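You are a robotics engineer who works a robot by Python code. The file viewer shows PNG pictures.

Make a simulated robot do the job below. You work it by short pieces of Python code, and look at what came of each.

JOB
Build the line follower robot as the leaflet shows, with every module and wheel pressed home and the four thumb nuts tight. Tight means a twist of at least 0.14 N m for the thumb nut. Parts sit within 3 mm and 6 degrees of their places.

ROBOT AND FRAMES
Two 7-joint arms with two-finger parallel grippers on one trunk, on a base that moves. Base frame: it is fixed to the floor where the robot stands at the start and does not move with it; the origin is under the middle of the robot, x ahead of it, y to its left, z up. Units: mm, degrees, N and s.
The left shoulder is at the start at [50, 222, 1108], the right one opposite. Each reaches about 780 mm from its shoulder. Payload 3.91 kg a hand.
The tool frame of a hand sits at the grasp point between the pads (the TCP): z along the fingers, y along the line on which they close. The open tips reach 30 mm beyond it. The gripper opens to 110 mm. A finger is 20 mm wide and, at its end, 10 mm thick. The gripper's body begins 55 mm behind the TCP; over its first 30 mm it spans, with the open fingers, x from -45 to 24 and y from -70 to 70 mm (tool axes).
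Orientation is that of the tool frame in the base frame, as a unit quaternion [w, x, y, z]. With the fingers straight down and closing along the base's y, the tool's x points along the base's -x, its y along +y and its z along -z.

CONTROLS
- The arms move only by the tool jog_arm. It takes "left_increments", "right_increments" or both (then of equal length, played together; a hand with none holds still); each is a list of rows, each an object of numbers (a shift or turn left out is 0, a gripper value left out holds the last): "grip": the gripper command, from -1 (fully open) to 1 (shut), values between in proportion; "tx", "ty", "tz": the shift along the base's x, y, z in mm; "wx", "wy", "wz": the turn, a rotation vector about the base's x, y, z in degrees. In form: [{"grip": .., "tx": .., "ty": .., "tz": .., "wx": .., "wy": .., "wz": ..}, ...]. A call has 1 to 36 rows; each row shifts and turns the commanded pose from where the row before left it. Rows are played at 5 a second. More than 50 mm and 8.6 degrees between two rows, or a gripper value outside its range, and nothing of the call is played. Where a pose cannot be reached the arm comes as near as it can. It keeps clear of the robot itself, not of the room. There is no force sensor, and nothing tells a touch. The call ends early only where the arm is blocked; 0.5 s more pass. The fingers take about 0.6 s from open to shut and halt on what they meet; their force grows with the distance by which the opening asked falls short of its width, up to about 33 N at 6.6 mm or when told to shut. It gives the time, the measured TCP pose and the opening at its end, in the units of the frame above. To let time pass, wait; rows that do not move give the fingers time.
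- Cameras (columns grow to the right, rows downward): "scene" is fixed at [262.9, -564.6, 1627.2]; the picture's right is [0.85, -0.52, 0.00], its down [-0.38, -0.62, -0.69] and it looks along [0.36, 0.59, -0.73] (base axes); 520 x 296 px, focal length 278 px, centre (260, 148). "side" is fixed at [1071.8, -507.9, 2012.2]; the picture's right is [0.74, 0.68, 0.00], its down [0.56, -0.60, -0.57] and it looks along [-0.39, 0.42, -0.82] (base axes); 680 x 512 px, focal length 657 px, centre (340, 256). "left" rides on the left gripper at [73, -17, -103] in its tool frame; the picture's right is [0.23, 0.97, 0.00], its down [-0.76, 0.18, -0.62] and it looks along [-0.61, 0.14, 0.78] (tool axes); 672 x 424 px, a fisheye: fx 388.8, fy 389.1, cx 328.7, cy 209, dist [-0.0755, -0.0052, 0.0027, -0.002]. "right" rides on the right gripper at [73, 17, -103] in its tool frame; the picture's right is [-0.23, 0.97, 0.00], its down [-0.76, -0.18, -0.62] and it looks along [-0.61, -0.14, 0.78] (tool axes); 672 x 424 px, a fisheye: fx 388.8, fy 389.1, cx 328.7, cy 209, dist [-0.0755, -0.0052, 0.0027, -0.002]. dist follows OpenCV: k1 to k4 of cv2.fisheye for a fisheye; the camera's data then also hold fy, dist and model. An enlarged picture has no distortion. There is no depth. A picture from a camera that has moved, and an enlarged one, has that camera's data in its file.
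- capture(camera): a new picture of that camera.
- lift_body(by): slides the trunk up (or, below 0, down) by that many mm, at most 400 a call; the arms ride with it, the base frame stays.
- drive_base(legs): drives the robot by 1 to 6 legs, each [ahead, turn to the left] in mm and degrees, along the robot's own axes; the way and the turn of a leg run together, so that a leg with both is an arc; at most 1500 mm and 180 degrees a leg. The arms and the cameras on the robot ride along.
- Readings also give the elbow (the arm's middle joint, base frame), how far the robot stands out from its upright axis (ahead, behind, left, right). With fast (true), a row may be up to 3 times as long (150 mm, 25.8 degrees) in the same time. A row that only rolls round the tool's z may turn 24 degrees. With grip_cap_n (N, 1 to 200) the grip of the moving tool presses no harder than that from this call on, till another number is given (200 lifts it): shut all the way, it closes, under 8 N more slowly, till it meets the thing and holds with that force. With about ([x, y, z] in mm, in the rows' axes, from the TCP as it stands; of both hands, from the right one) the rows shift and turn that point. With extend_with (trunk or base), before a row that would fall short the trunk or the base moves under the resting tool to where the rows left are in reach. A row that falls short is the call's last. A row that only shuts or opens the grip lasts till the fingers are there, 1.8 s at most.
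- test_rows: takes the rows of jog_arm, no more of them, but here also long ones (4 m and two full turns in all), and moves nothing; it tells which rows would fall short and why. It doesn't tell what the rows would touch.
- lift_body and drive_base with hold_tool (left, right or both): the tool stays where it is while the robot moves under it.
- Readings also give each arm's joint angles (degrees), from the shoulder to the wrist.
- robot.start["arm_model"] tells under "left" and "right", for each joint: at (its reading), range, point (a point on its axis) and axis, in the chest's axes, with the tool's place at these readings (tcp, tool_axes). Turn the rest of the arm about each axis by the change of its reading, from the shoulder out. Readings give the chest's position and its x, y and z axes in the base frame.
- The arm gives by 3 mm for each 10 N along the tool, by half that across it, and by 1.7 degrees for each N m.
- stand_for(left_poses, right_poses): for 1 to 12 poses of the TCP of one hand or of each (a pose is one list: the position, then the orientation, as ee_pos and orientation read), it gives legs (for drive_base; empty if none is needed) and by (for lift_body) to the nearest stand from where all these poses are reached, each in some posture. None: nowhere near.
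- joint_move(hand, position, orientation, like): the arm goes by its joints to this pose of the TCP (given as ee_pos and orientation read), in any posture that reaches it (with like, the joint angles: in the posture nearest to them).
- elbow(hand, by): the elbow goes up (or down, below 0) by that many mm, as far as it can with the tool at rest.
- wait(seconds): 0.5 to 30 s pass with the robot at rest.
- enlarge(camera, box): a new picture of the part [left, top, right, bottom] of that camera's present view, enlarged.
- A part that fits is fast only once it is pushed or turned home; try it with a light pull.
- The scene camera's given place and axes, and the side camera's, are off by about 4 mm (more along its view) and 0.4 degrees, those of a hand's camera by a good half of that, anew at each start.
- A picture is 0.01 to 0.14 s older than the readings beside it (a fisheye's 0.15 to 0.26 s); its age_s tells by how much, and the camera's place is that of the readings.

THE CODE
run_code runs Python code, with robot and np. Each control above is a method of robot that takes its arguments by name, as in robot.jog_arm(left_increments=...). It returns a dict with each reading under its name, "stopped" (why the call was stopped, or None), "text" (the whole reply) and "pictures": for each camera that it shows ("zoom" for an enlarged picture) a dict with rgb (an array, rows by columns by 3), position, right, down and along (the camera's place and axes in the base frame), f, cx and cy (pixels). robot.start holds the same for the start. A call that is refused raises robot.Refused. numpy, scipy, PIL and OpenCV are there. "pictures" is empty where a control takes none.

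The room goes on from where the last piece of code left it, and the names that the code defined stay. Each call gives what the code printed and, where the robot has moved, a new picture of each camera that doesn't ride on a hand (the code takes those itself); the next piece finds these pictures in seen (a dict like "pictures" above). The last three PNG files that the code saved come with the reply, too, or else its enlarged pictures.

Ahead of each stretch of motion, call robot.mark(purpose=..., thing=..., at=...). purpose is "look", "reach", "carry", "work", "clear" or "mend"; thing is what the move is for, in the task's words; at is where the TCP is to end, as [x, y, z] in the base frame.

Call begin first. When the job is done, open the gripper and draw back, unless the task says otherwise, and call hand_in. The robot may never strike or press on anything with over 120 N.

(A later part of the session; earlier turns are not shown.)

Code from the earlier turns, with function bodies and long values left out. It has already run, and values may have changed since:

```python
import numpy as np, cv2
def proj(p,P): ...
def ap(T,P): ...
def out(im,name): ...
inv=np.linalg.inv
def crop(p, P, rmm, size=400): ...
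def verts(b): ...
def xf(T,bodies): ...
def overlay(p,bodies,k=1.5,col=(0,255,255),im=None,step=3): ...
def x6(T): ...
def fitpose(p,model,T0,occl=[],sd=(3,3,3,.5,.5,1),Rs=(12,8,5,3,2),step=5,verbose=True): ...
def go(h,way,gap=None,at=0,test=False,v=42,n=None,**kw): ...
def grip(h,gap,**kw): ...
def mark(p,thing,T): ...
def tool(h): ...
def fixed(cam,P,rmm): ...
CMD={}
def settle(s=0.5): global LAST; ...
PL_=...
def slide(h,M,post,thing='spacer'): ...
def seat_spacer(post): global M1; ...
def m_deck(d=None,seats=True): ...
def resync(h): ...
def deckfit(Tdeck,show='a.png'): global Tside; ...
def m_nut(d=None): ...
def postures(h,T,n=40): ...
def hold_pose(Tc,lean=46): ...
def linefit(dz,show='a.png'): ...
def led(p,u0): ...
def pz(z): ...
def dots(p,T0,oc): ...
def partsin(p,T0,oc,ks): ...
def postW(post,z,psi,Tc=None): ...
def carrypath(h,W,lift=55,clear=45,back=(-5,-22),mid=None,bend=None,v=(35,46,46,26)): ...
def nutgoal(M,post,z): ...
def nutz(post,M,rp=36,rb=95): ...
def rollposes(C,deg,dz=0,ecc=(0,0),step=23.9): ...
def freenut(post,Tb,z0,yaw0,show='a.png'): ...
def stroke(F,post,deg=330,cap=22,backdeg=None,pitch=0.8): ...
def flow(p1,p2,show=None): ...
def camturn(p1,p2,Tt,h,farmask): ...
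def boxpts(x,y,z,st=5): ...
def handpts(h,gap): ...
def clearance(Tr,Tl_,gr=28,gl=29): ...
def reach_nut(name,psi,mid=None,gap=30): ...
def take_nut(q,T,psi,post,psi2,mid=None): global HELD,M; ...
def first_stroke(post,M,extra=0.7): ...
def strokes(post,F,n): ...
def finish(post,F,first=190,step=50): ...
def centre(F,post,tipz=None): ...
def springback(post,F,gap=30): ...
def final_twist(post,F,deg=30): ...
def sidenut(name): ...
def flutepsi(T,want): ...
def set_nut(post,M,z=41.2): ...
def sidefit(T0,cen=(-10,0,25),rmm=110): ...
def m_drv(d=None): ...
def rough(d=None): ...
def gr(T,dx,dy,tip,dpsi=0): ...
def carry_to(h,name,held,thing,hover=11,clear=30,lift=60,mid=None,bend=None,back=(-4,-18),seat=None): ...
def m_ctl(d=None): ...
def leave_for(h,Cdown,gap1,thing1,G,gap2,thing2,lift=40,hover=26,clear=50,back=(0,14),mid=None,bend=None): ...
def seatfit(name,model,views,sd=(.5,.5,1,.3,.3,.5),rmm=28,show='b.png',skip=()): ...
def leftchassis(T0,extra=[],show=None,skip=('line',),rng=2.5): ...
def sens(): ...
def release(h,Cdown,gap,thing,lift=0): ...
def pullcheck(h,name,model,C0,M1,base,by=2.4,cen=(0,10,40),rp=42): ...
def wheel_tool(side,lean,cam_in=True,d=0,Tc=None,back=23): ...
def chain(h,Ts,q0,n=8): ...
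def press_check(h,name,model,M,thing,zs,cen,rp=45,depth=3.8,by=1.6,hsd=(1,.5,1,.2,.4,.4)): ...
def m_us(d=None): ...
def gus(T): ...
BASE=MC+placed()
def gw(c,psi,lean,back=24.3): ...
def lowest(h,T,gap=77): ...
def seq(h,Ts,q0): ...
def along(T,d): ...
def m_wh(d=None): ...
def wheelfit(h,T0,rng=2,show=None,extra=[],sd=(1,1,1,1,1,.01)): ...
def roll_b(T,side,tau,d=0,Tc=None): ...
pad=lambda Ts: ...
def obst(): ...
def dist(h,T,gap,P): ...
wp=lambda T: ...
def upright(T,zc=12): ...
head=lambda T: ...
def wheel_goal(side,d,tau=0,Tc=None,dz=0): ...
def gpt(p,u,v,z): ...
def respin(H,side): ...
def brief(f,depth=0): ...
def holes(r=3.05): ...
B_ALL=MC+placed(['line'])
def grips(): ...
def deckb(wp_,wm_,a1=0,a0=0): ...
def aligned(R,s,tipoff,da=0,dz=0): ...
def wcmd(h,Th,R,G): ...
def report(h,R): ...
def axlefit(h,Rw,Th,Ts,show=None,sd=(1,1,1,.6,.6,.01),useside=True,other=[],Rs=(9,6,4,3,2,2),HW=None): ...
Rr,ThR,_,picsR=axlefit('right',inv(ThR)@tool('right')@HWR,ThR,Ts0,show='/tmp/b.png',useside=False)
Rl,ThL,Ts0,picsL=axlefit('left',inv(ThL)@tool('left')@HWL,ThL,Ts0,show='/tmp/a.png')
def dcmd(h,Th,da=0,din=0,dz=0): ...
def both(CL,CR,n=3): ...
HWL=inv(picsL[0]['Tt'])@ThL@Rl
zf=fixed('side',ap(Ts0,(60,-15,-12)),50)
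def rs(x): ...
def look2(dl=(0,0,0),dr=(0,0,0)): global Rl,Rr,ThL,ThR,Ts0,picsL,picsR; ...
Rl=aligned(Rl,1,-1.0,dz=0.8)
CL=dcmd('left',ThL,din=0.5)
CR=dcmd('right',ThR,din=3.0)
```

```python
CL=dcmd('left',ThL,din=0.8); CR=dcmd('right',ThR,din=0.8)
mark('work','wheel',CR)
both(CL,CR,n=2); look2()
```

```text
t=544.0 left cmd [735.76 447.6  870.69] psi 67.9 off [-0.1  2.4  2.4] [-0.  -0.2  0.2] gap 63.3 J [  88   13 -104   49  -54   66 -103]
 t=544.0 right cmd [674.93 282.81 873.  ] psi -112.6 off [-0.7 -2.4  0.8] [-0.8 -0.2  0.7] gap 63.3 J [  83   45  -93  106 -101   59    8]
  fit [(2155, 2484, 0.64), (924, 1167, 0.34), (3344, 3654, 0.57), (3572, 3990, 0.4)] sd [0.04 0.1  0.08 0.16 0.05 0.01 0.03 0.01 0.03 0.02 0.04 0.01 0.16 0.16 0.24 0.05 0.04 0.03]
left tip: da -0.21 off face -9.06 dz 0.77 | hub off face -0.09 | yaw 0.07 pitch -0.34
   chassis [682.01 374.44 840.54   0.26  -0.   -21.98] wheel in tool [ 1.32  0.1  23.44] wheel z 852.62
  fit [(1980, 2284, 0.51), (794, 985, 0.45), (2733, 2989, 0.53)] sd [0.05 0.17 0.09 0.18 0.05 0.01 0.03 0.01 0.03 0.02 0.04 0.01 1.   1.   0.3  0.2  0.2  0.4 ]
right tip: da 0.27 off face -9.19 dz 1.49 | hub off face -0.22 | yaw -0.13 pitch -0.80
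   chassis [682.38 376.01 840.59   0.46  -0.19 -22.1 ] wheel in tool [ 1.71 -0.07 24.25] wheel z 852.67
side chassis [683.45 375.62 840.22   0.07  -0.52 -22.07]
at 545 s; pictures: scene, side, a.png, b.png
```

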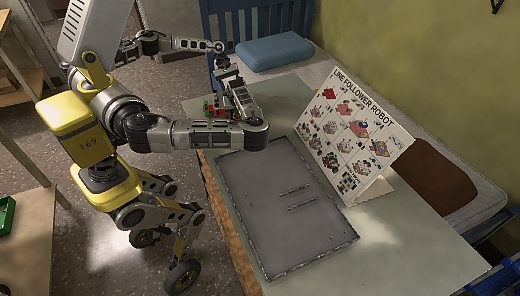

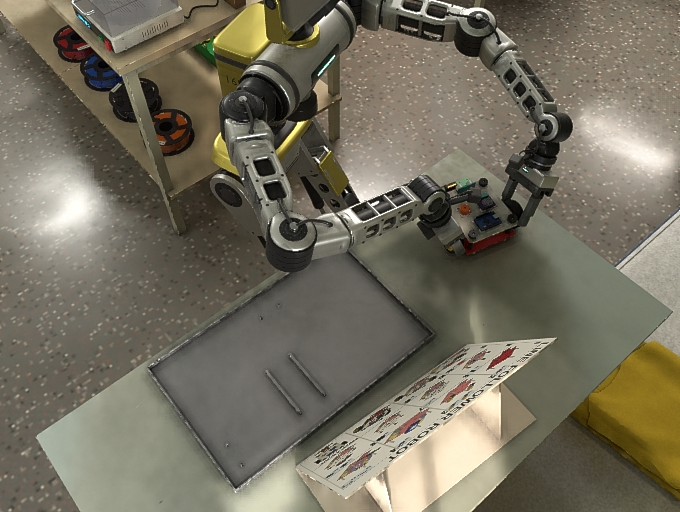

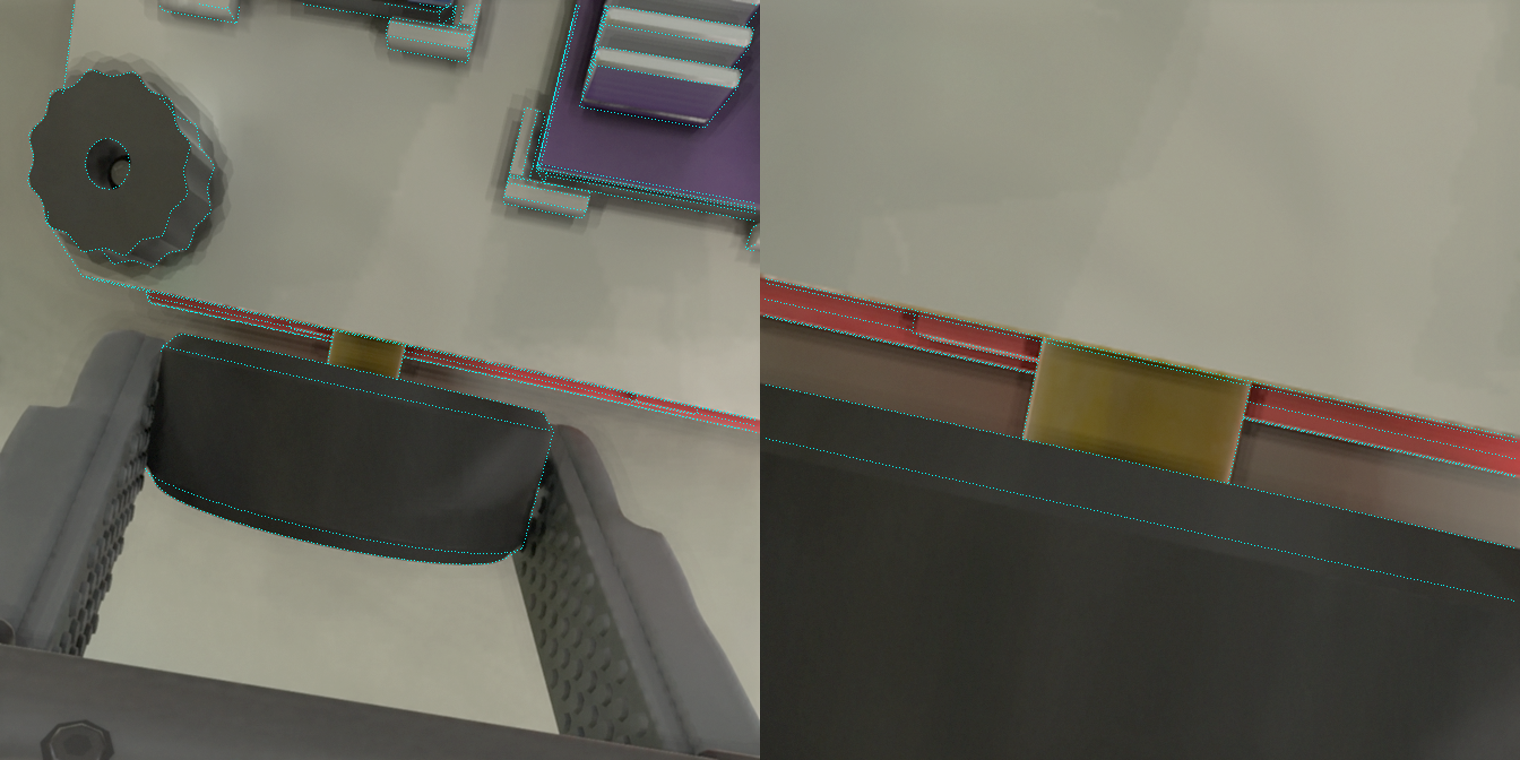

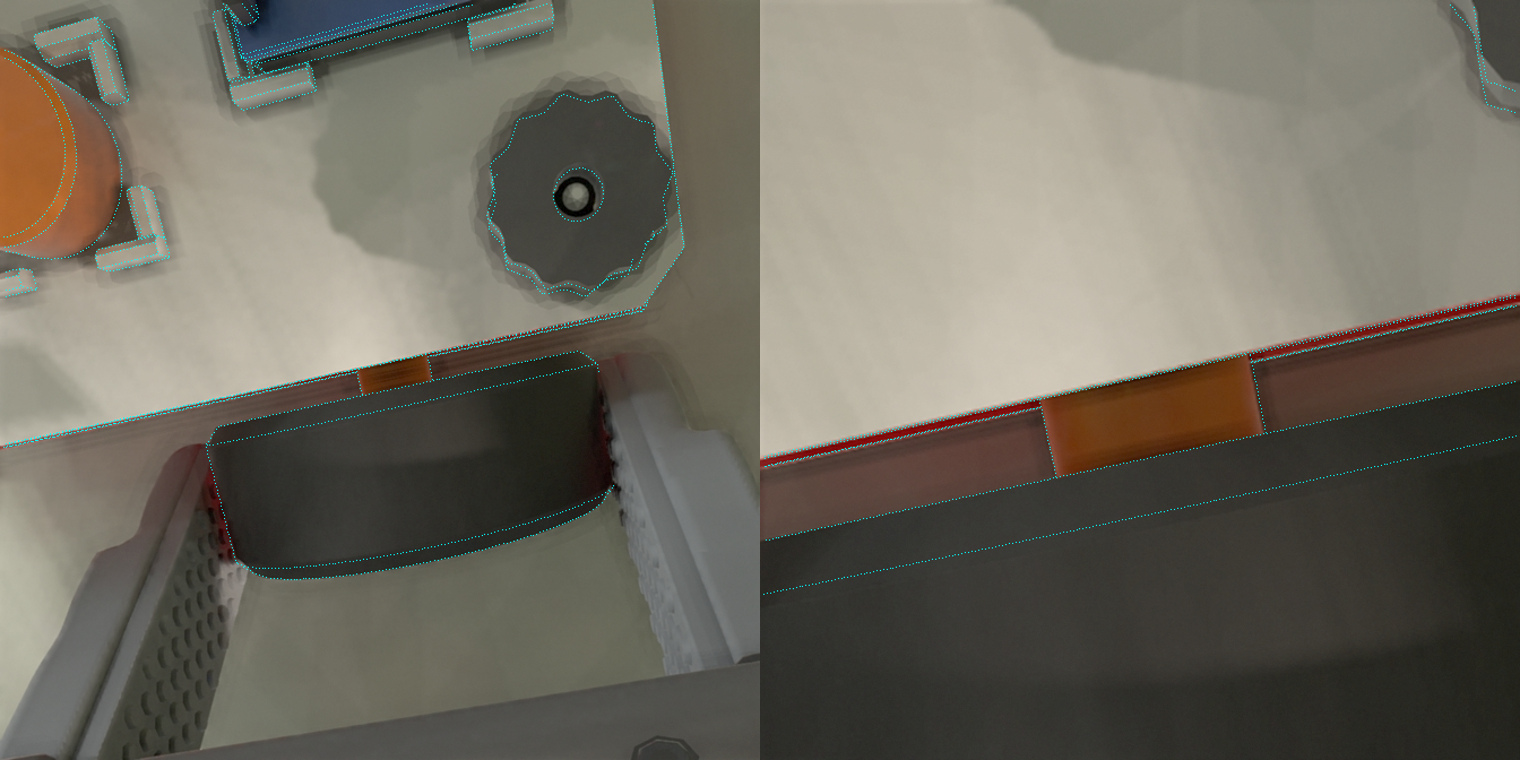

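```python
CL=dcmd('left',ThL,din=-3.4); CR=dcmd('right',ThR,din=-4.0)
mark('work','wheel',CR)
both(CL,CR,n=4); look2()
```

```text
t=545.4 left cmd [737.03 450.75 870.69] psi 67.9 off [0.3 0.2 1.4] [-0.4 -0.1  0.2] gap 63.3 J [  88   13 -104   48  -54   66 -104]
 t=545.4 right cmd [673.43 279.11 873.  ] psi -112.6 off [1.4 1.9 1.3] [-0.5 -0.4  0.6] gap 63.3 J [  83   45  -93  106 -101   59    9]
  fit [(2005, 2371, 0.59), (961, 1173, 0.27), (3255, 3565, 0.62), (3561, 3975, 0.39)] sd [0.04 0.11 0.08 0.17 0.05 0.01 0.02 0.01 0.03 0.02 0.03 0.01 0.16 0.16 0.24 0.05 0.04 0.03]
left tip: da -0.23 off face -8.82 dz 0.83 | hub off face 0.15 | yaw 0.21 pitch 0.12
   chassis [682.6  374.45 839.86   0.27   0.01 -22.15] wheel in tool [ 1.24  0.09 23.53] wheel z 851.77
  fit [(2117, 2405, 0.54), (906, 1150, 0.47), (2836, 3097, 0.48)] sd [0.05 0.16 0.09 0.18 0.05 0.01 0.03 0.01 0.03 0.02 0.04 0.01 1.   1.   0.3  0.2  0.2  0.4 ]
right tip: da 0.25 off face -8.79 dz 1.64 | hub off face 0.18 | yaw 0.15 pitch -0.35
   chassis [682.69 376.09 840.3    0.37  -0.18 -22.16] wheel in tool [ 1.63 -0.08 24.3 ] wheel z 852.42
side chassis [683.47 375.76 840.22   0.06  -0.52 -22.12]
at 546 s; pictures: scene, side, a.png, b.png
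```

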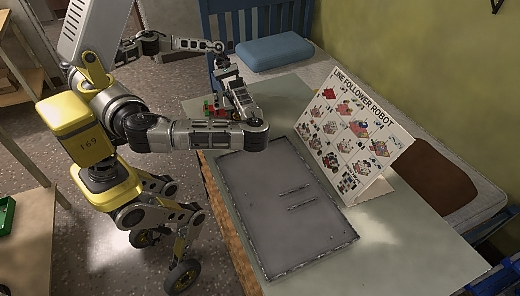

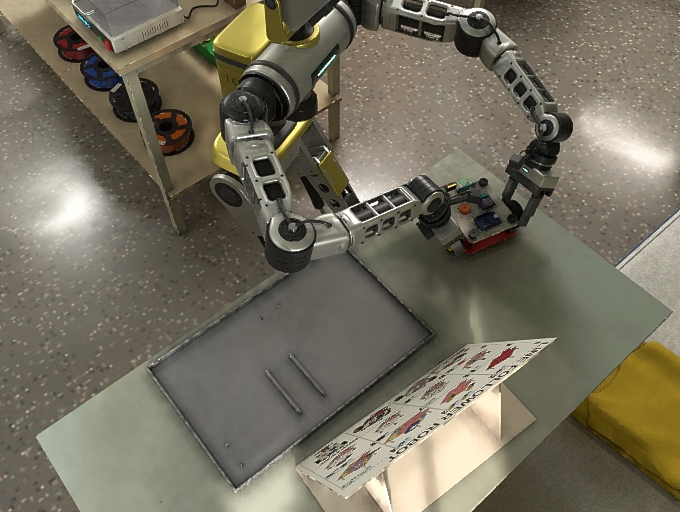

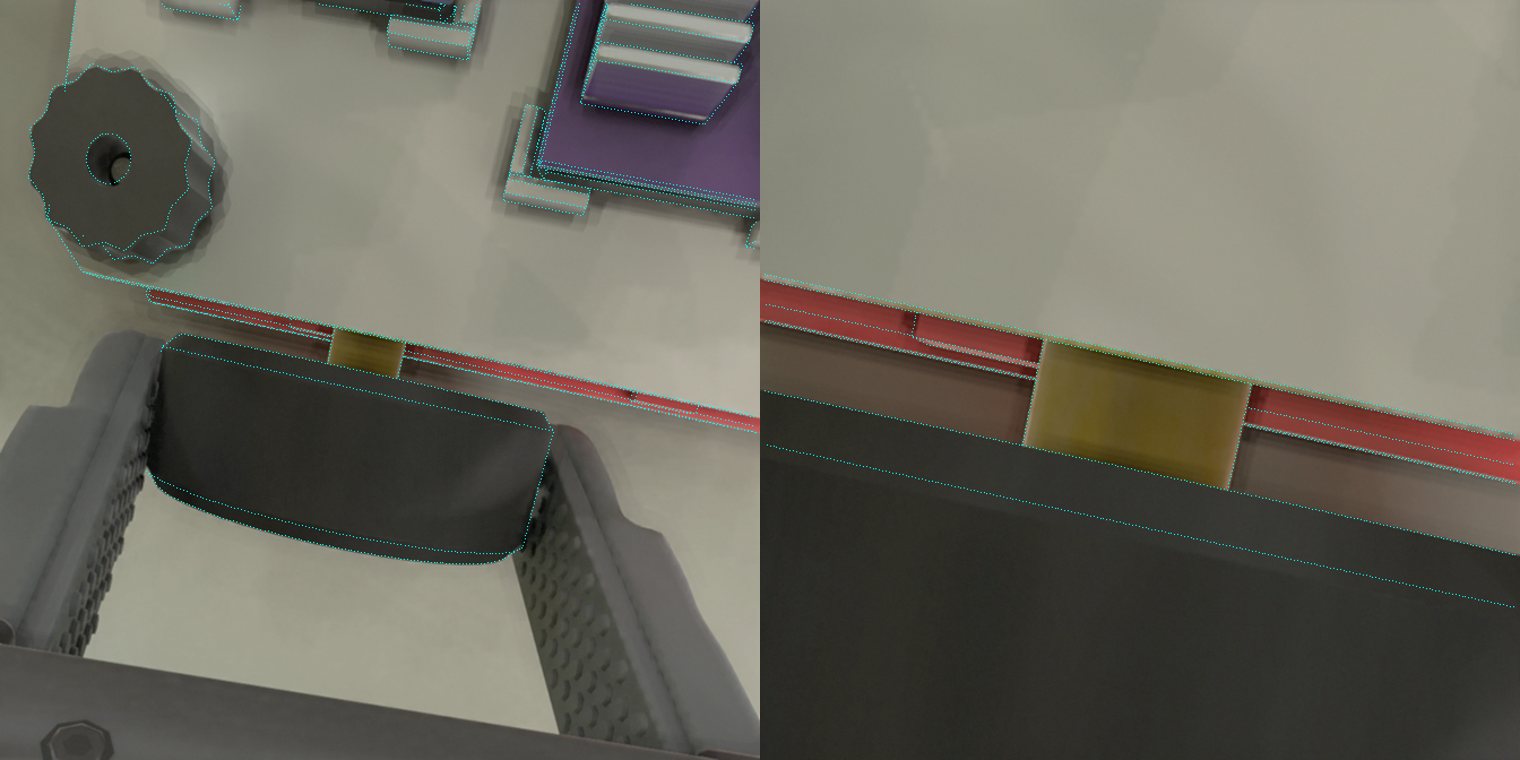

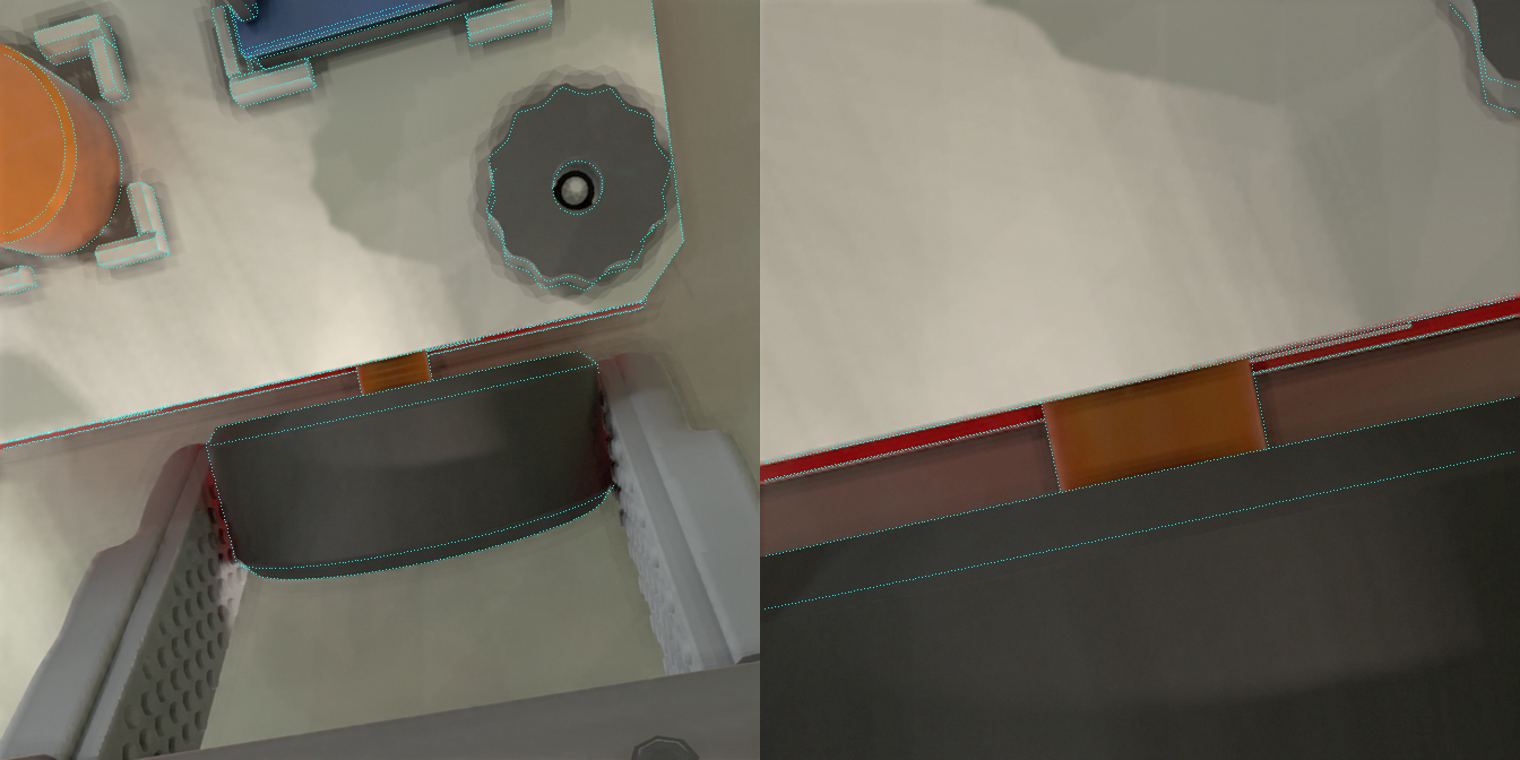

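```python
CL=dcmd('left',ThL,din=-0.6); CR=dcmd('right',ThR,din=-0.6)
mark('work','wheel',CR)
both(CL,CR,n=2); look2()
```

```text
t=546.5 left cmd [737.26 451.31 870.69] psi 67.9 off [ 0.2 -0.2  1.4] [-0.5 -0.1  0.2] gap 63.3 J [  88   13 -104   48  -54   67 -104]
 t=546.5 right cmd [673.2  278.55 873.  ] psi -112.6 off [-0.5  1.5 -0.1] [-0.3 -0.5  0.3] gap 63.3 J [  83   45  -93  106 -102   59    9]
  fit [(2148, 2441, 0.64), (926, 1174, 0.39), (3330, 3646, 0.57), (3614, 4010, 0.39)] sd [0.04 0.11 0.08 0.16 0.05 0.01 0.03 0.01 0.03 0.02 0.03 0.02 0.16 0.16 0.24 0.05 0.04 0.03]
left tip: da -0.24 off face -8.73 dz 1.04 | hub off face 0.24 | yaw 0.13 pitch 0.10
   chassis [682.35 374.83 840.18   0.07  -0.05 -22.11] wheel in tool [ 1.37  0.05 23.35] wheel z 852.10
  fit [(2085, 2361, 0.57), (967, 1155, 0.4), (2826, 3078, 0.52)] sd [0.05 0.17 0.08 0.17 0.05 0.01 0.03 0.01 0.03 0.02 0.04 0.01 1.   1.   0.3  0.2  0.2  0.4 ]
right tip: da 0.16 off face -8.20 dz 1.85 | hub off face 0.77 | yaw 0.26 pitch -0.21
   chassis [681.63 375.62 840.08   0.45  -0.1  -22.09] wheel in tool [ 1.69 -0.07 24.25] wheel z 852.21
side chassis [683.44 375.67 840.23   0.06  -0.52 -22.18]
at 547 s; pictures: scene, side, a.png, b.png
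```

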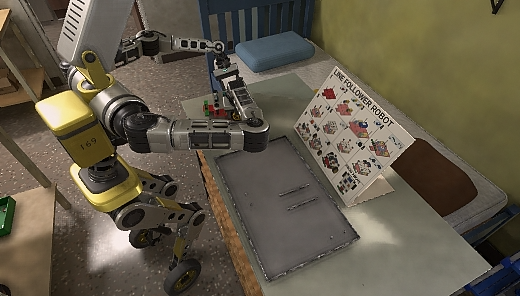

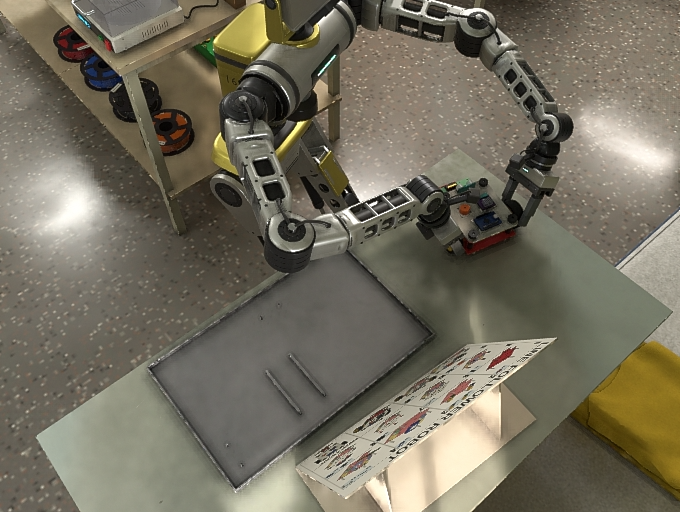

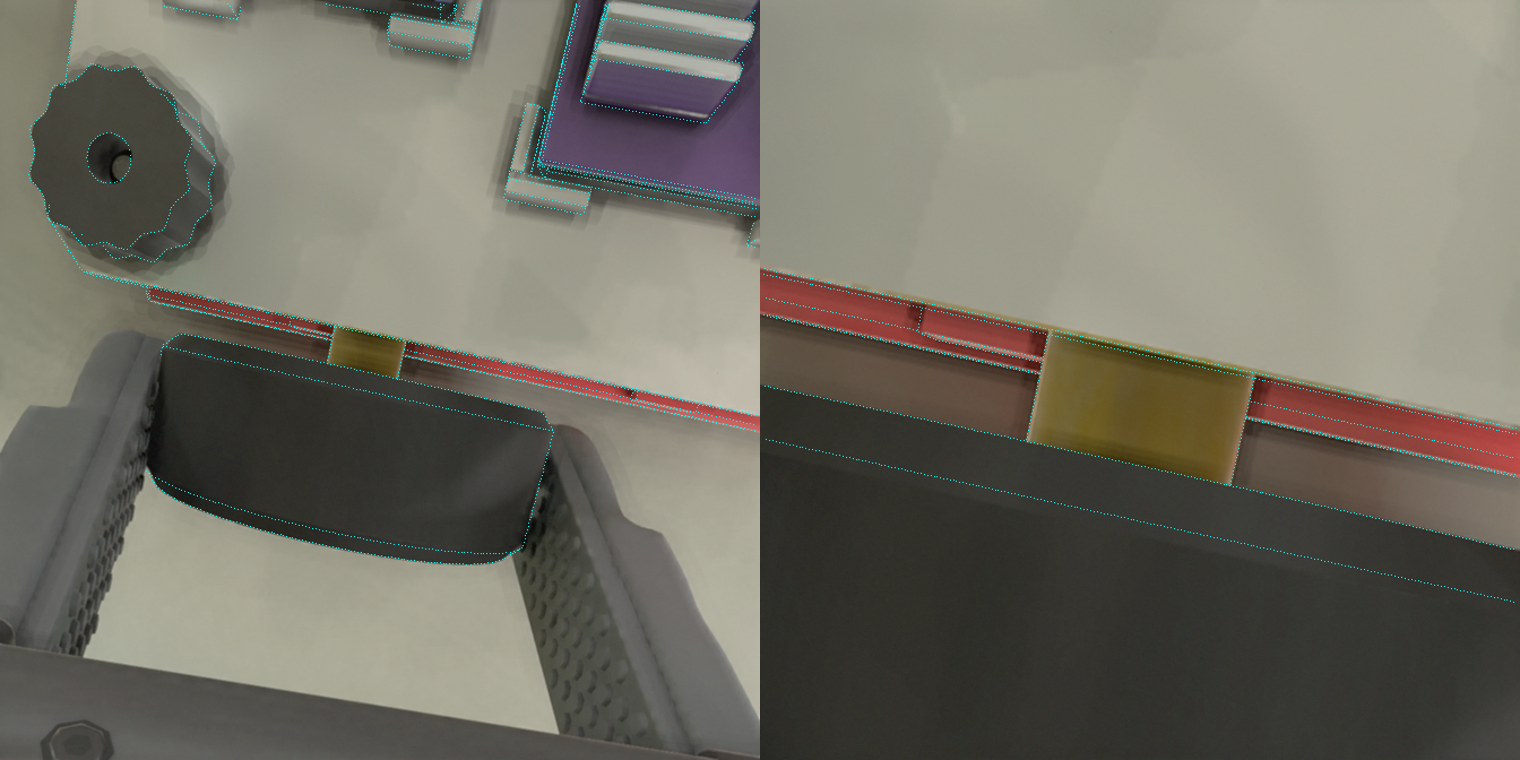

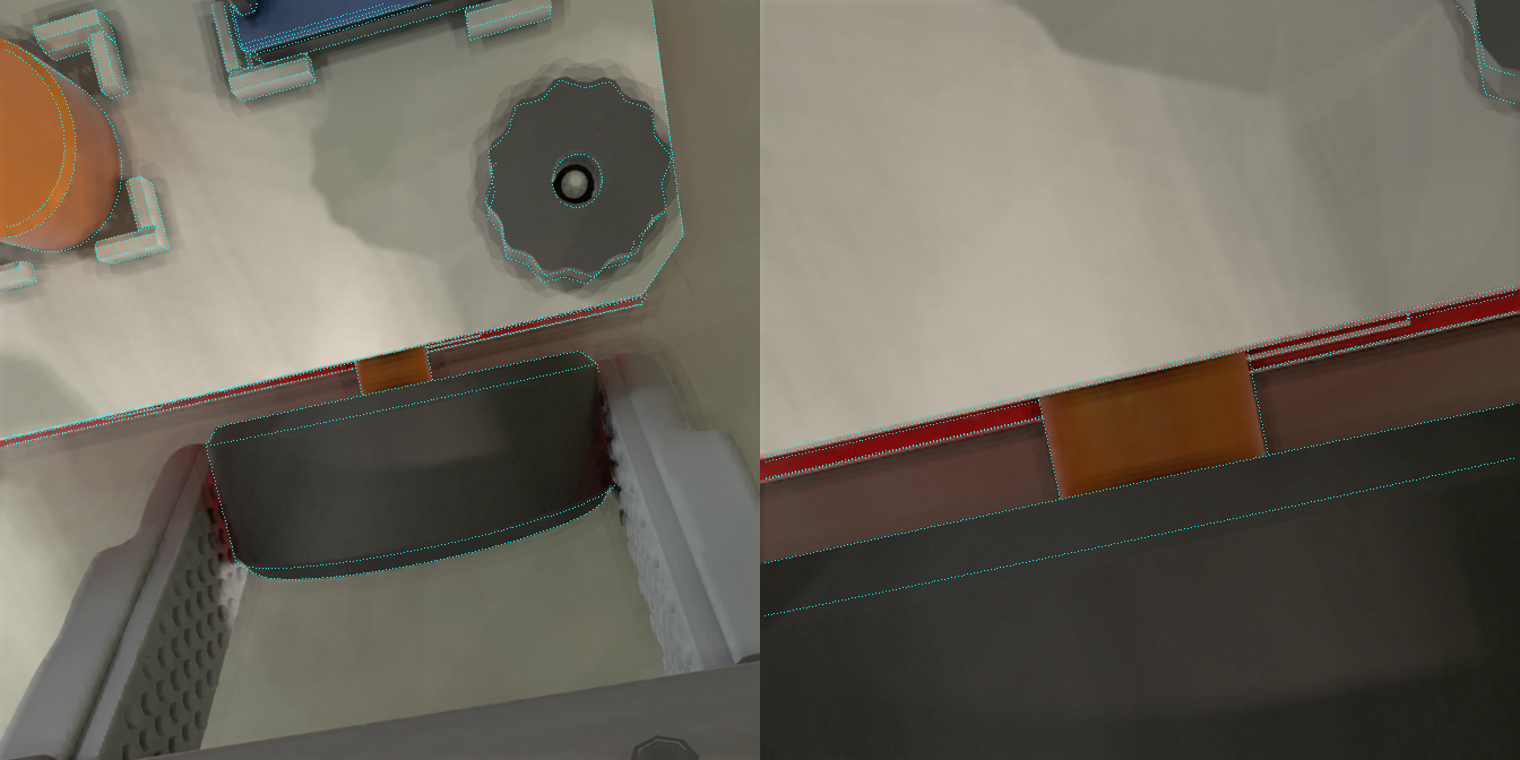

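```python
zA=fixed('side',ap(Ts0,(35,-55,12)),30); zB=fixed('side',ap(Ts0,(-20,-55,12)),40)
zC=fixed('scene',ap(Ts0,(-10,-55,12)),70)
def gam(im,k=1.6): return (255*(im/255.)**(1/k)).astype(np.uint8)
old=crop(zf,ap(Ts0,(35,-55,12)),30,600); new=crop(zA,ap(Ts0,(35,-55,12)),30,600)
out(np.hstack([gam(old['rgb']),gam(new['rgb']),overlay(new,xf(Ts0,B_ALL),k=1.6)]),'/tmp/a.png')
out(np.hstack([gam(crop(zB,ap(Ts0,(-20,-55,12)),40,700)['rgb']),gam(crop(zC,ap(Ts0,(-10,-55,12)),70,700)['rgb'])]),'/tmp/b.png')
print({k:np.round(x6(v[0]),2) for k,v in PL_.items()})
```

```text
{'gm': array([  7.97, -49.97,   0.09,   0.  ,   0.  ,  -0.12]), 'bm': array([ 7.92, 49.95,  0.02,  0.  ,  0.  ,  0.  ]), 'batt': array([-0.08,  0.22, -0.14,  0.  ,  0.  ,  0.07]), 'line': array([-107.15,    0.1 ,   -5.85,    0.  ,    0.  ,   -0.1 ]), 'strap': array([-0.13, -0.09,  0.51,  0.  ,  0.  ,  0.08]), 'spFL': array([-58.4, -49.9,   0. ,   0. ,   0. ,   0. ]), 'spFR': array([-58.,  50.,   0.,   0.,   0.,   0.]), 'spRL': array([ 58., -50.,   0.,   0.,   0.,   0.]), 'spRR': array([58., 50.,  0.,  0.,  0.,  0.]), 'deck': array([ 0. , -0.3, 38.6,  0. ,  0. ,  0. ]), 'nRL': array([ 58.  , -50.  ,  38.6 ,   0.  ,   0.  , -89.77]), 'nFR': array([-58.  ,  50.  ,  38.6 ,   0.  ,   0.  , 136.68]), 'nRR': array([58. , 50. , 38.6,  0. ,  0. , 50.9]), 'nFL': array([-58. , -50. ,  38.6,   0. ,   0. ,  85.2]), 'drv': array([-8.95, 23.72, 38.75,  0.  ,  0.  ,  0.2 ]), 'ctl': array([39.15, -0.2 , 38.8 ,  0.  ,  0.  ,  0.25]), 'buz': array([ -8.85, -30.31,  39.  ,   0.  ,   0.  ,   0.  ]), 'us': array([-56.95,  -0.3 ,  38.6 ,   0.  ,   0.  ,   0.  ])}
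at 547 s; pictures: a.png, b.png
```

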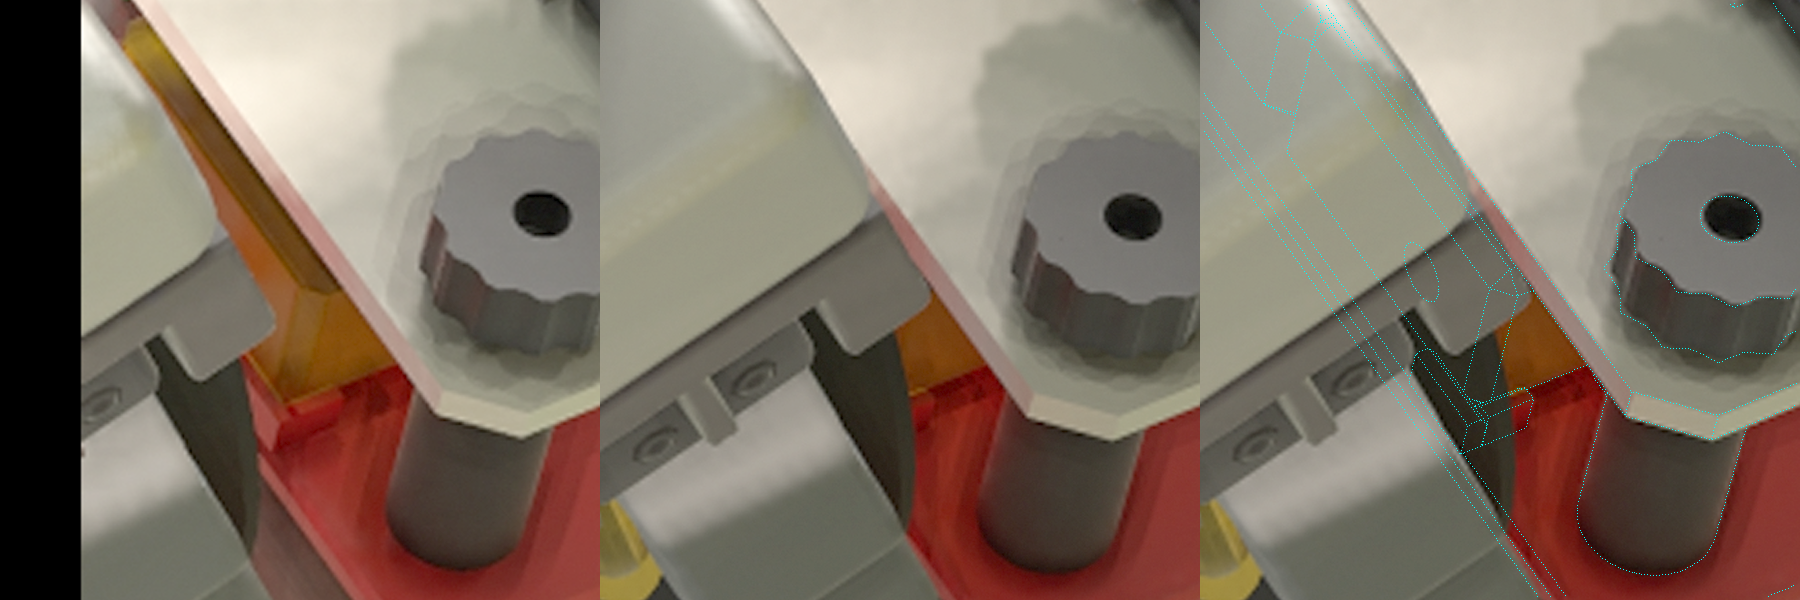

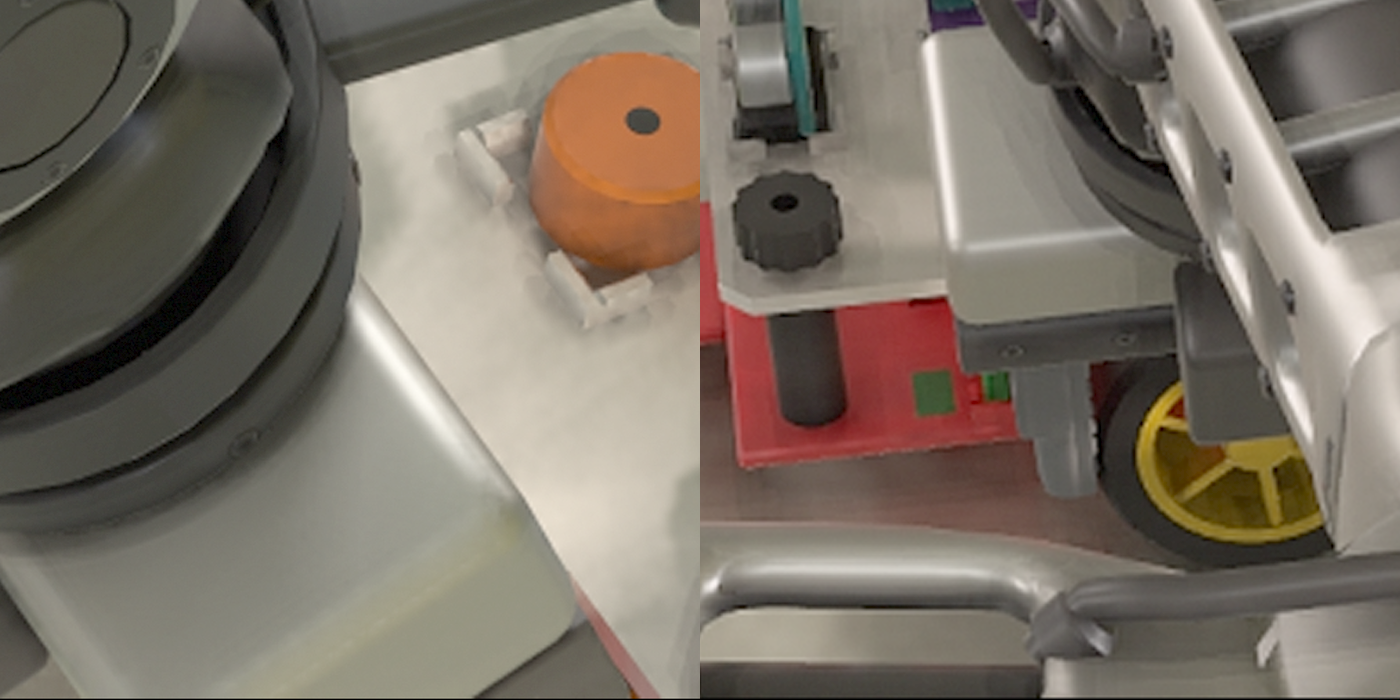

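```python
from scipy.ndimage import map_coordinates
Tzf=fitpose(zf,BASE,Ts0,grips(),sd=(1,1,.3,.2,.2,.4),Rs=(6,4,3,2,2))
zf3=fixed('side',ap(Ts0,(60,-15,-12)),50); Tz3=fitpose(zf3,BASE,Ts0,grips(),sd=(1,1,.3,.2,.2,.4),Rs=(6,4,3,2,2)); print(x6(Tzf),x6(Tz3))
V=verts(xf(PL_['gm'][0],PL_['gm'][1])[0]); print(np.round(V.min(0),1),np.round(V.max(0),1))
ar=V[:,0].max()
def prof(p,T):
    zs_=np.arange(-4,5,0.25); o=[]
    for z in zs_:
        P=np.stack([np.full(12,ar),np.linspace(-50.5,-47,12),np.full(12,z)],1); u=proj(p,ap(T,P))
        c=np.stack([map_coordinates(p['rgb'][...,k].astype(float),[u[:,1],u[:,0]],order=1) for k in range(3)],1).mean(0); o.append(c[1]/(c[0]+1))
    return zs_,np.array(o)
for p,T in ((zf,Tzf),(zf3,Tz3)):
    z,o=prof(p,T); print(np.round(o,2)); m=(o[:8].mean()+o[-8:].mean())/2; print('edge z',np.interp(m,o[8:-8],z[8:-8]))
```

```text
fit [(1464, 1573, 0.38)] sd [0.16 0.19 0.28 0.07 0.05 0.05]
  fit [(1380, 1540, 0.41)] sd [0.16 0.2  0.28 0.08 0.06 0.05]
[683.74 376.32 840.15  -0.06  -0.5  -21.91] [683.4  375.55 840.12  -0.03  -0.5  -22.06]
[  1.9 -59.6   0.1] [ 40.  -40.4  22.2]
[0.09 0.09 0.09 0.09 0.08 0.08 0.08 0.08 0.07 0.07 0.07 0.06 0.06 0.06 0.05 0.06 0.06 0.05 0.05 0.04 0.04 0.04 0.06 0.1  0.17 0.25 0.31 0.36 0.38
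 0.39 0.4  0.41 0.42 0.44 0.46 0.48]
edge z 2.2833847346854155
[0.08 0.08 0.08 0.08 0.07 0.07 0.06 0.06 0.06 0.06 0.05 0.05 0.05 0.05 0.05 0.05 0.04 0.04 0.04 0.04 0.04 0.03 0.02 0.02 0.04 0.09 0.17 0.23 0.28
 0.31 0.32 0.34 0.36 0.39 0.41 0.44]
edge z 2.689622858358246
at 547 s; pictures: 1424_zoom.png
```

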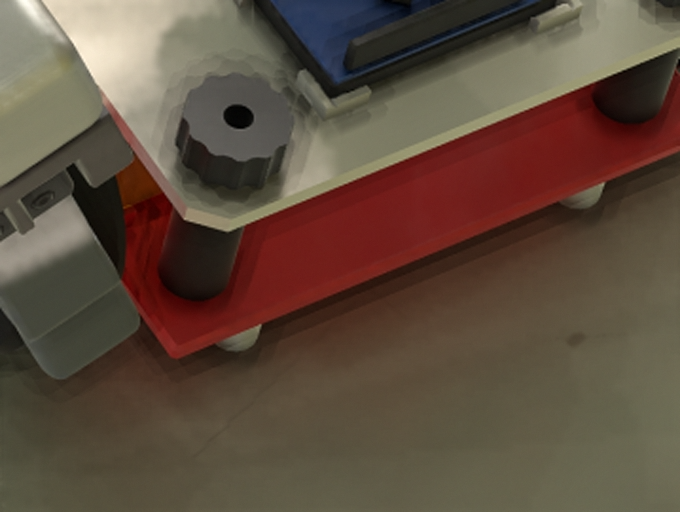

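```python
def edgepos(p,T,P0,P1,dirv,rng=2.0,feat=None):
    ss=np.arange(-rng,rng+.01,0.1); o=[]
    for s_ in ss:
        P=np.linspace(P0,P1,25)+s_*np.array(dirv); u=proj(p,ap(T,P))
        c=np.stack([map_coordinates(p['rgb'][...,k].astype(float),[u[:,1],u[:,0]],order=3) for k in range(3)],1).mean(0); o.append(c)
    o=np.array(o); f=o[:,1] if feat is None else feat(o); d=np.abs(np.gradient(f)); k=d.argmax(); w=np.clip(d-0.5*d.max(),0,None); w[np.abs(ss-ss[k])>1]=0
    return round(float((w*ss).sum()/w.sum()),2),round(float(d.max()),2)
E={'motor bottom':([ar,-50.5,2.2],[ar,-47,2.2],[0,0,1]),'plate rear low':([72,-55,-4],[72,-45,-4],[0,0,1]),'plate rear low2':([72,-20,-4],[72,20,-4],[0,0,1]),'deck rear low':([71.2,-40,34.2],[71.2,-10,34.2],[0,0,1])}
zf4=fixed('side',ap(Ts0,(60,-15,-12)),50)
for k,v in E.items(): print(k,[edgepos(p,T,*v) for p,T in ((zf,Tzf),(zf3,Tz3),(zf4,Tz3))])
a=crop(zf,ap(Tzf,(42,-52,3)),12,700); b=crop(zf3,ap(Tz3,(42,-52,3)),12,700)
out(np.hstack([gam(a['rgb'],2),gam(b['rgb'],2)]),'/tmp/a.png')
```

```text
motor bottom [(-0.04, 2.62), (0.29, 2.47), (0.31, 2.4)]
plate rear low [(1.02, 4.04), (1.01, 4.25), (1.01, 4.46)]
plate rear low2 [(0.96, 2.35), (0.99, 2.39), (0.98, 2.44)]
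deck rear low [(0.43, 13.8), (0.42, 14.16), (0.42, 14.12)]
at 547 s; pictures: a.png
```

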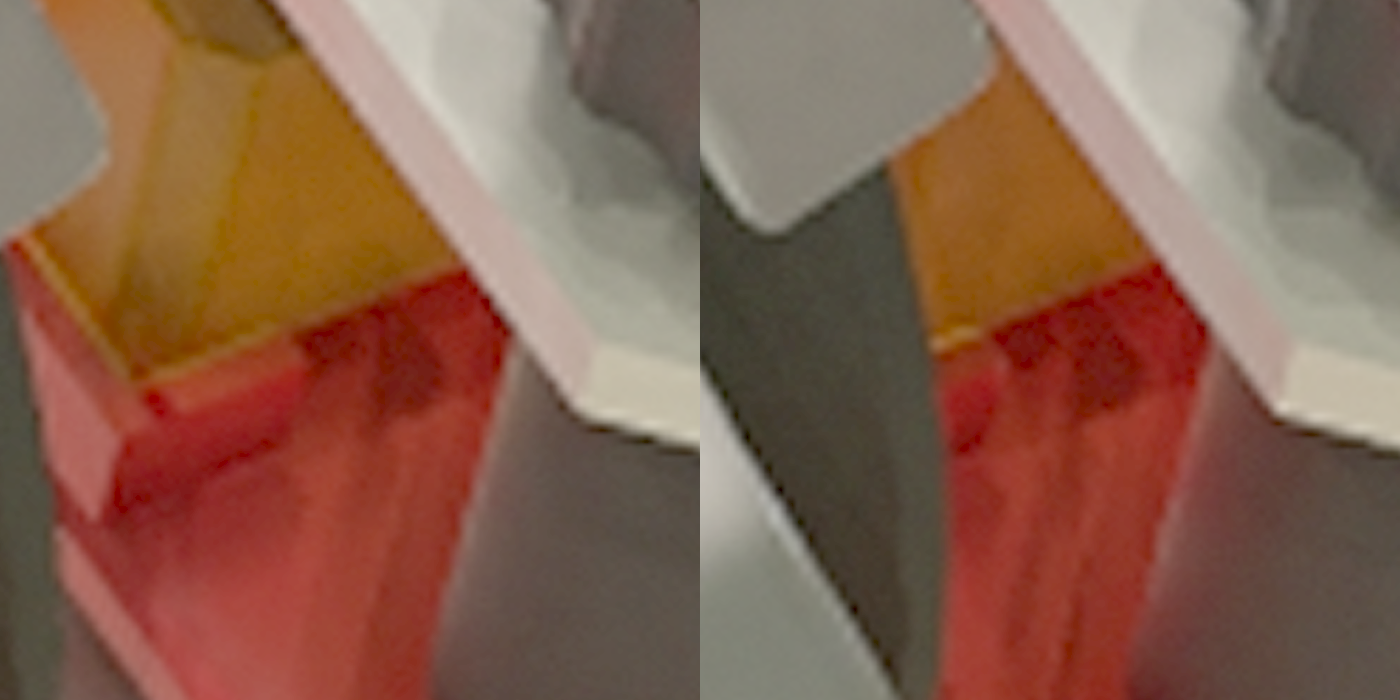

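```python
mark('clear','wheel',CMD['right'])
grip('right',74); settle()
Rr,ThR,_,picsR=axlefit('right',Rr,tool('right')@inv(picsR[0]['Tt'])@ThR,Ts0,show='/tmp/b.png',useside=False)
def motor_edge():
    z=fixed('side',ap(Ts0,(60,-15,-12)),50); T=fitpose(z,BASE,Ts0,grips(),sd=(1,1,.3,.2,.2,.4),Rs=(6,4,3,2,2),verbose=False)
    print(x6(T),{k:edgepos(z,T,*v)[0] for k,v in E.items()}); return z,T
z5,T5=motor_edge()
b=crop(z5,ap(T5,(42,-52,3)),12,700); out(np.hstack([gam(a['rgb'],2),gam(b['rgb'],2)]),'/tmp/a.png')
```

```text
t=547.8 right cmd [673.2  278.55 873.  ] psi -112.6 off [-0.9  0.9  0.2] [-0.3 -0.5  0.4] gap 74.2 J [  83   45  -93  106 -102   58    9]
  fit [(2056, 2349, 0.61), (959, 1152, 0.48), (2822, 3053, 0.52)] sd [0.04 0.18 0.09 0.18 0.05 0.01 0.03 0.01 0.03 0.02 0.04 0.01 1.   1.   0.3  0.2  0.2  0.4 ]
right tip: da -0.11 off face -8.53 dz 0.66 | hub off face 0.44 | yaw 0.16 pitch -0.39
   chassis [681.57 375.57 840.79   0.41  -0.18 -22.2 ] wheel in tool [ 2.07 -0.3  24.58] wheel z 851.88
[683.34 375.4  840.13  -0.08  -0.48 -22.06] {'motor bottom': 0.29, 'plate rear low': 1.01, 'plate rear low2': 0.95, 'deck rear low': 0.42}
at 548 s; pictures: scene, side, b.png, a.png
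```

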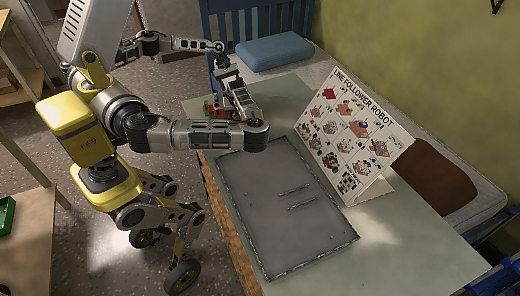

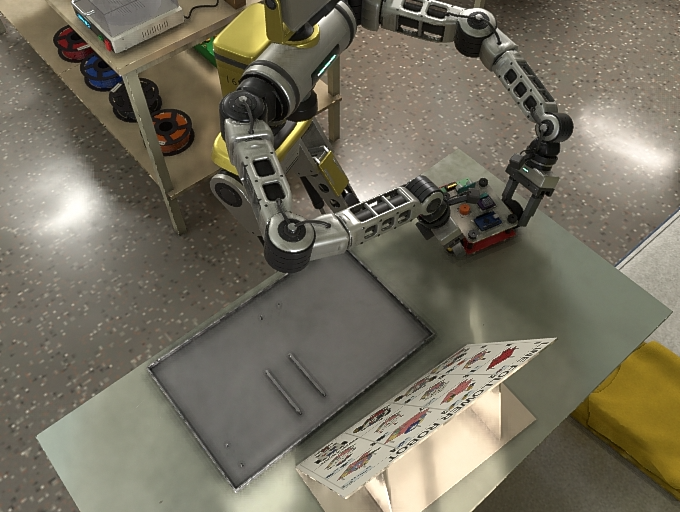

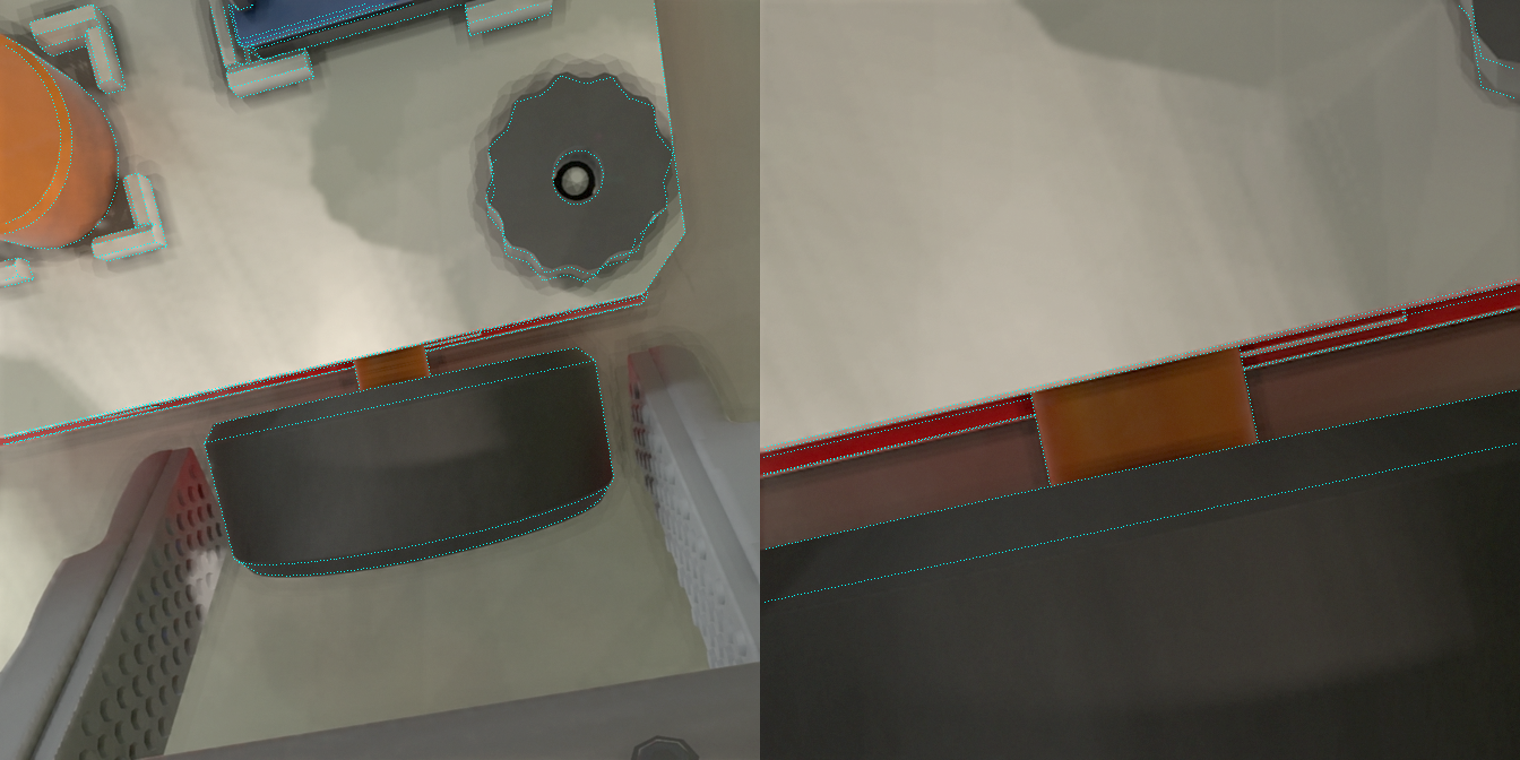

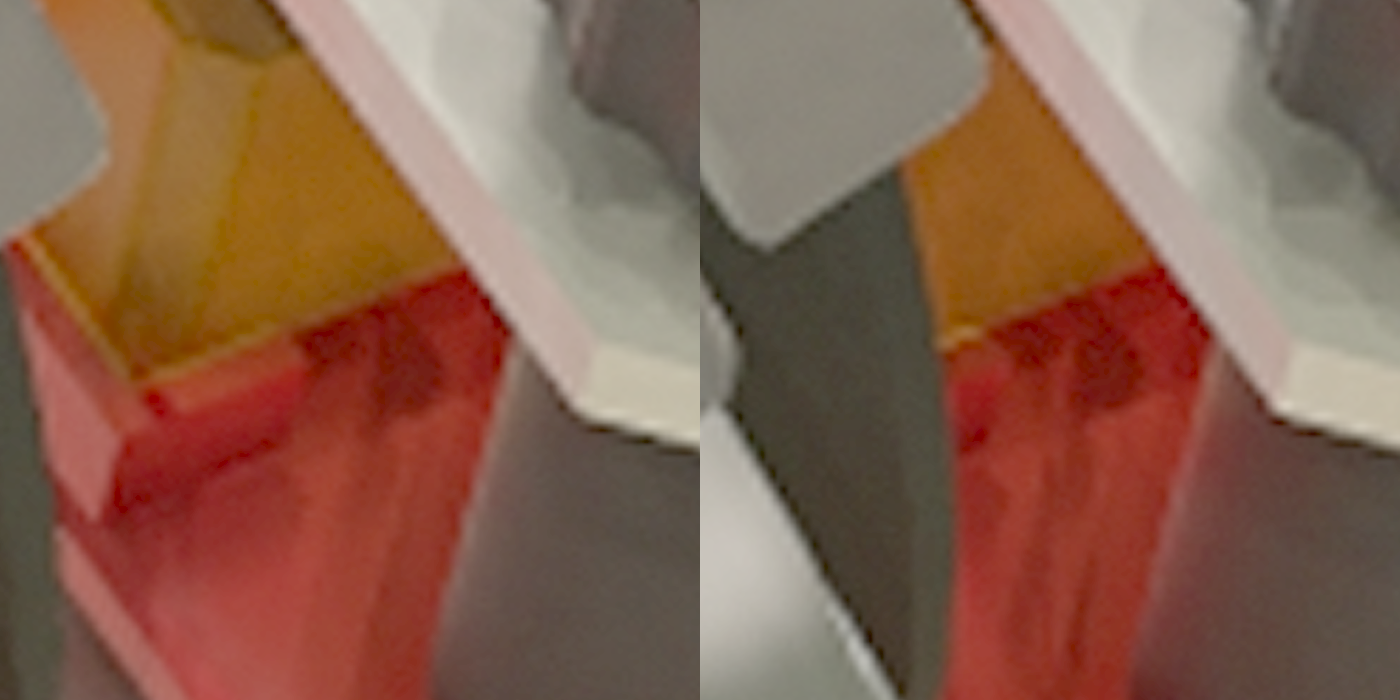

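```python
Tprev=Ts0.copy()
CL=dcmd('left',ThL,din=-4.0)
mark('work','wheel',CL)
go('left',[CL],n=4); settle()
Ts0,_=sidefit(Ts0)
Rl,ThL,Ts0,picsL=axlefit('left',Rl,tool('left')@HWL@inv(Rl),Ts0,show='/tmp/a.png')
Tg=tool('right')@inv(picsR[0]['Tt'])@ThR@inv(Tprev)@Ts0
Rr,ThR,_,picsR=axlefit('right',Rr,Tg,Ts0,show='/tmp/b.png',useside=False)
print('car moved',x6(inv(Tprev)@Ts0))
```

```text
t=549.2 left cmd [738.76 455.01 870.69] psi 67.9 off [ 0.  -3.1  0.4] [-0.6  0.3  0.1] gap 63.3 J [  88   13 -103   47  -54   67 -104]
  fit [(2396, 2620, 0.38)] sd [0.13 0.14 0.19 0.08 0.05 0.05]
side [684.   377.26 840.24  -0.05  -0.44 -21.94]
  fit [(2102, 2397, 0.69), (971, 1206, 0.65), (3317, 3615, 0.61), (3681, 4123, 0.39)] sd [0.04 0.1  0.07 0.15 0.05 0.01 0.03 0.01 0.04 0.02 0.04 0.02 0.16 0.16 0.24 0.05 0.04 0.03]
left tip: da -0.14 off face -8.15 dz 1.57 | hub off face 0.82 | yaw -0.09 pitch 0.30
   chassis [682.99 375.6  839.    -0.07  -0.   -21.89] wheel in tool [ 1.39  0.08 23.36] wheel z 851.13
  fit [(1900, 2201, 0.51), (974, 1155, 0.32), (2718, 2985, 0.54)] sd [0.04 0.18 0.09 0.18 0.05 0.01 0.03 0.01 0.03 0.02 0.04 0.01 1.   1.   0.3  0.2  0.2  0.4 ]
right tip: da -0.13 off face -8.34 dz 0.22 | hub off face 0.63 | yaw 0.18 pitch -0.41
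   chassis [682.31 376.85 840.79   0.14  -0.25 -21.95] wheel in tool [ 3.45  0.26 25.26] wheel z 851.87
car moved [ 0.06  1.65 -0.05 -0.17 -0.03  0.22]
at 550 s; pictures: scene, side, a.png, b.png
```

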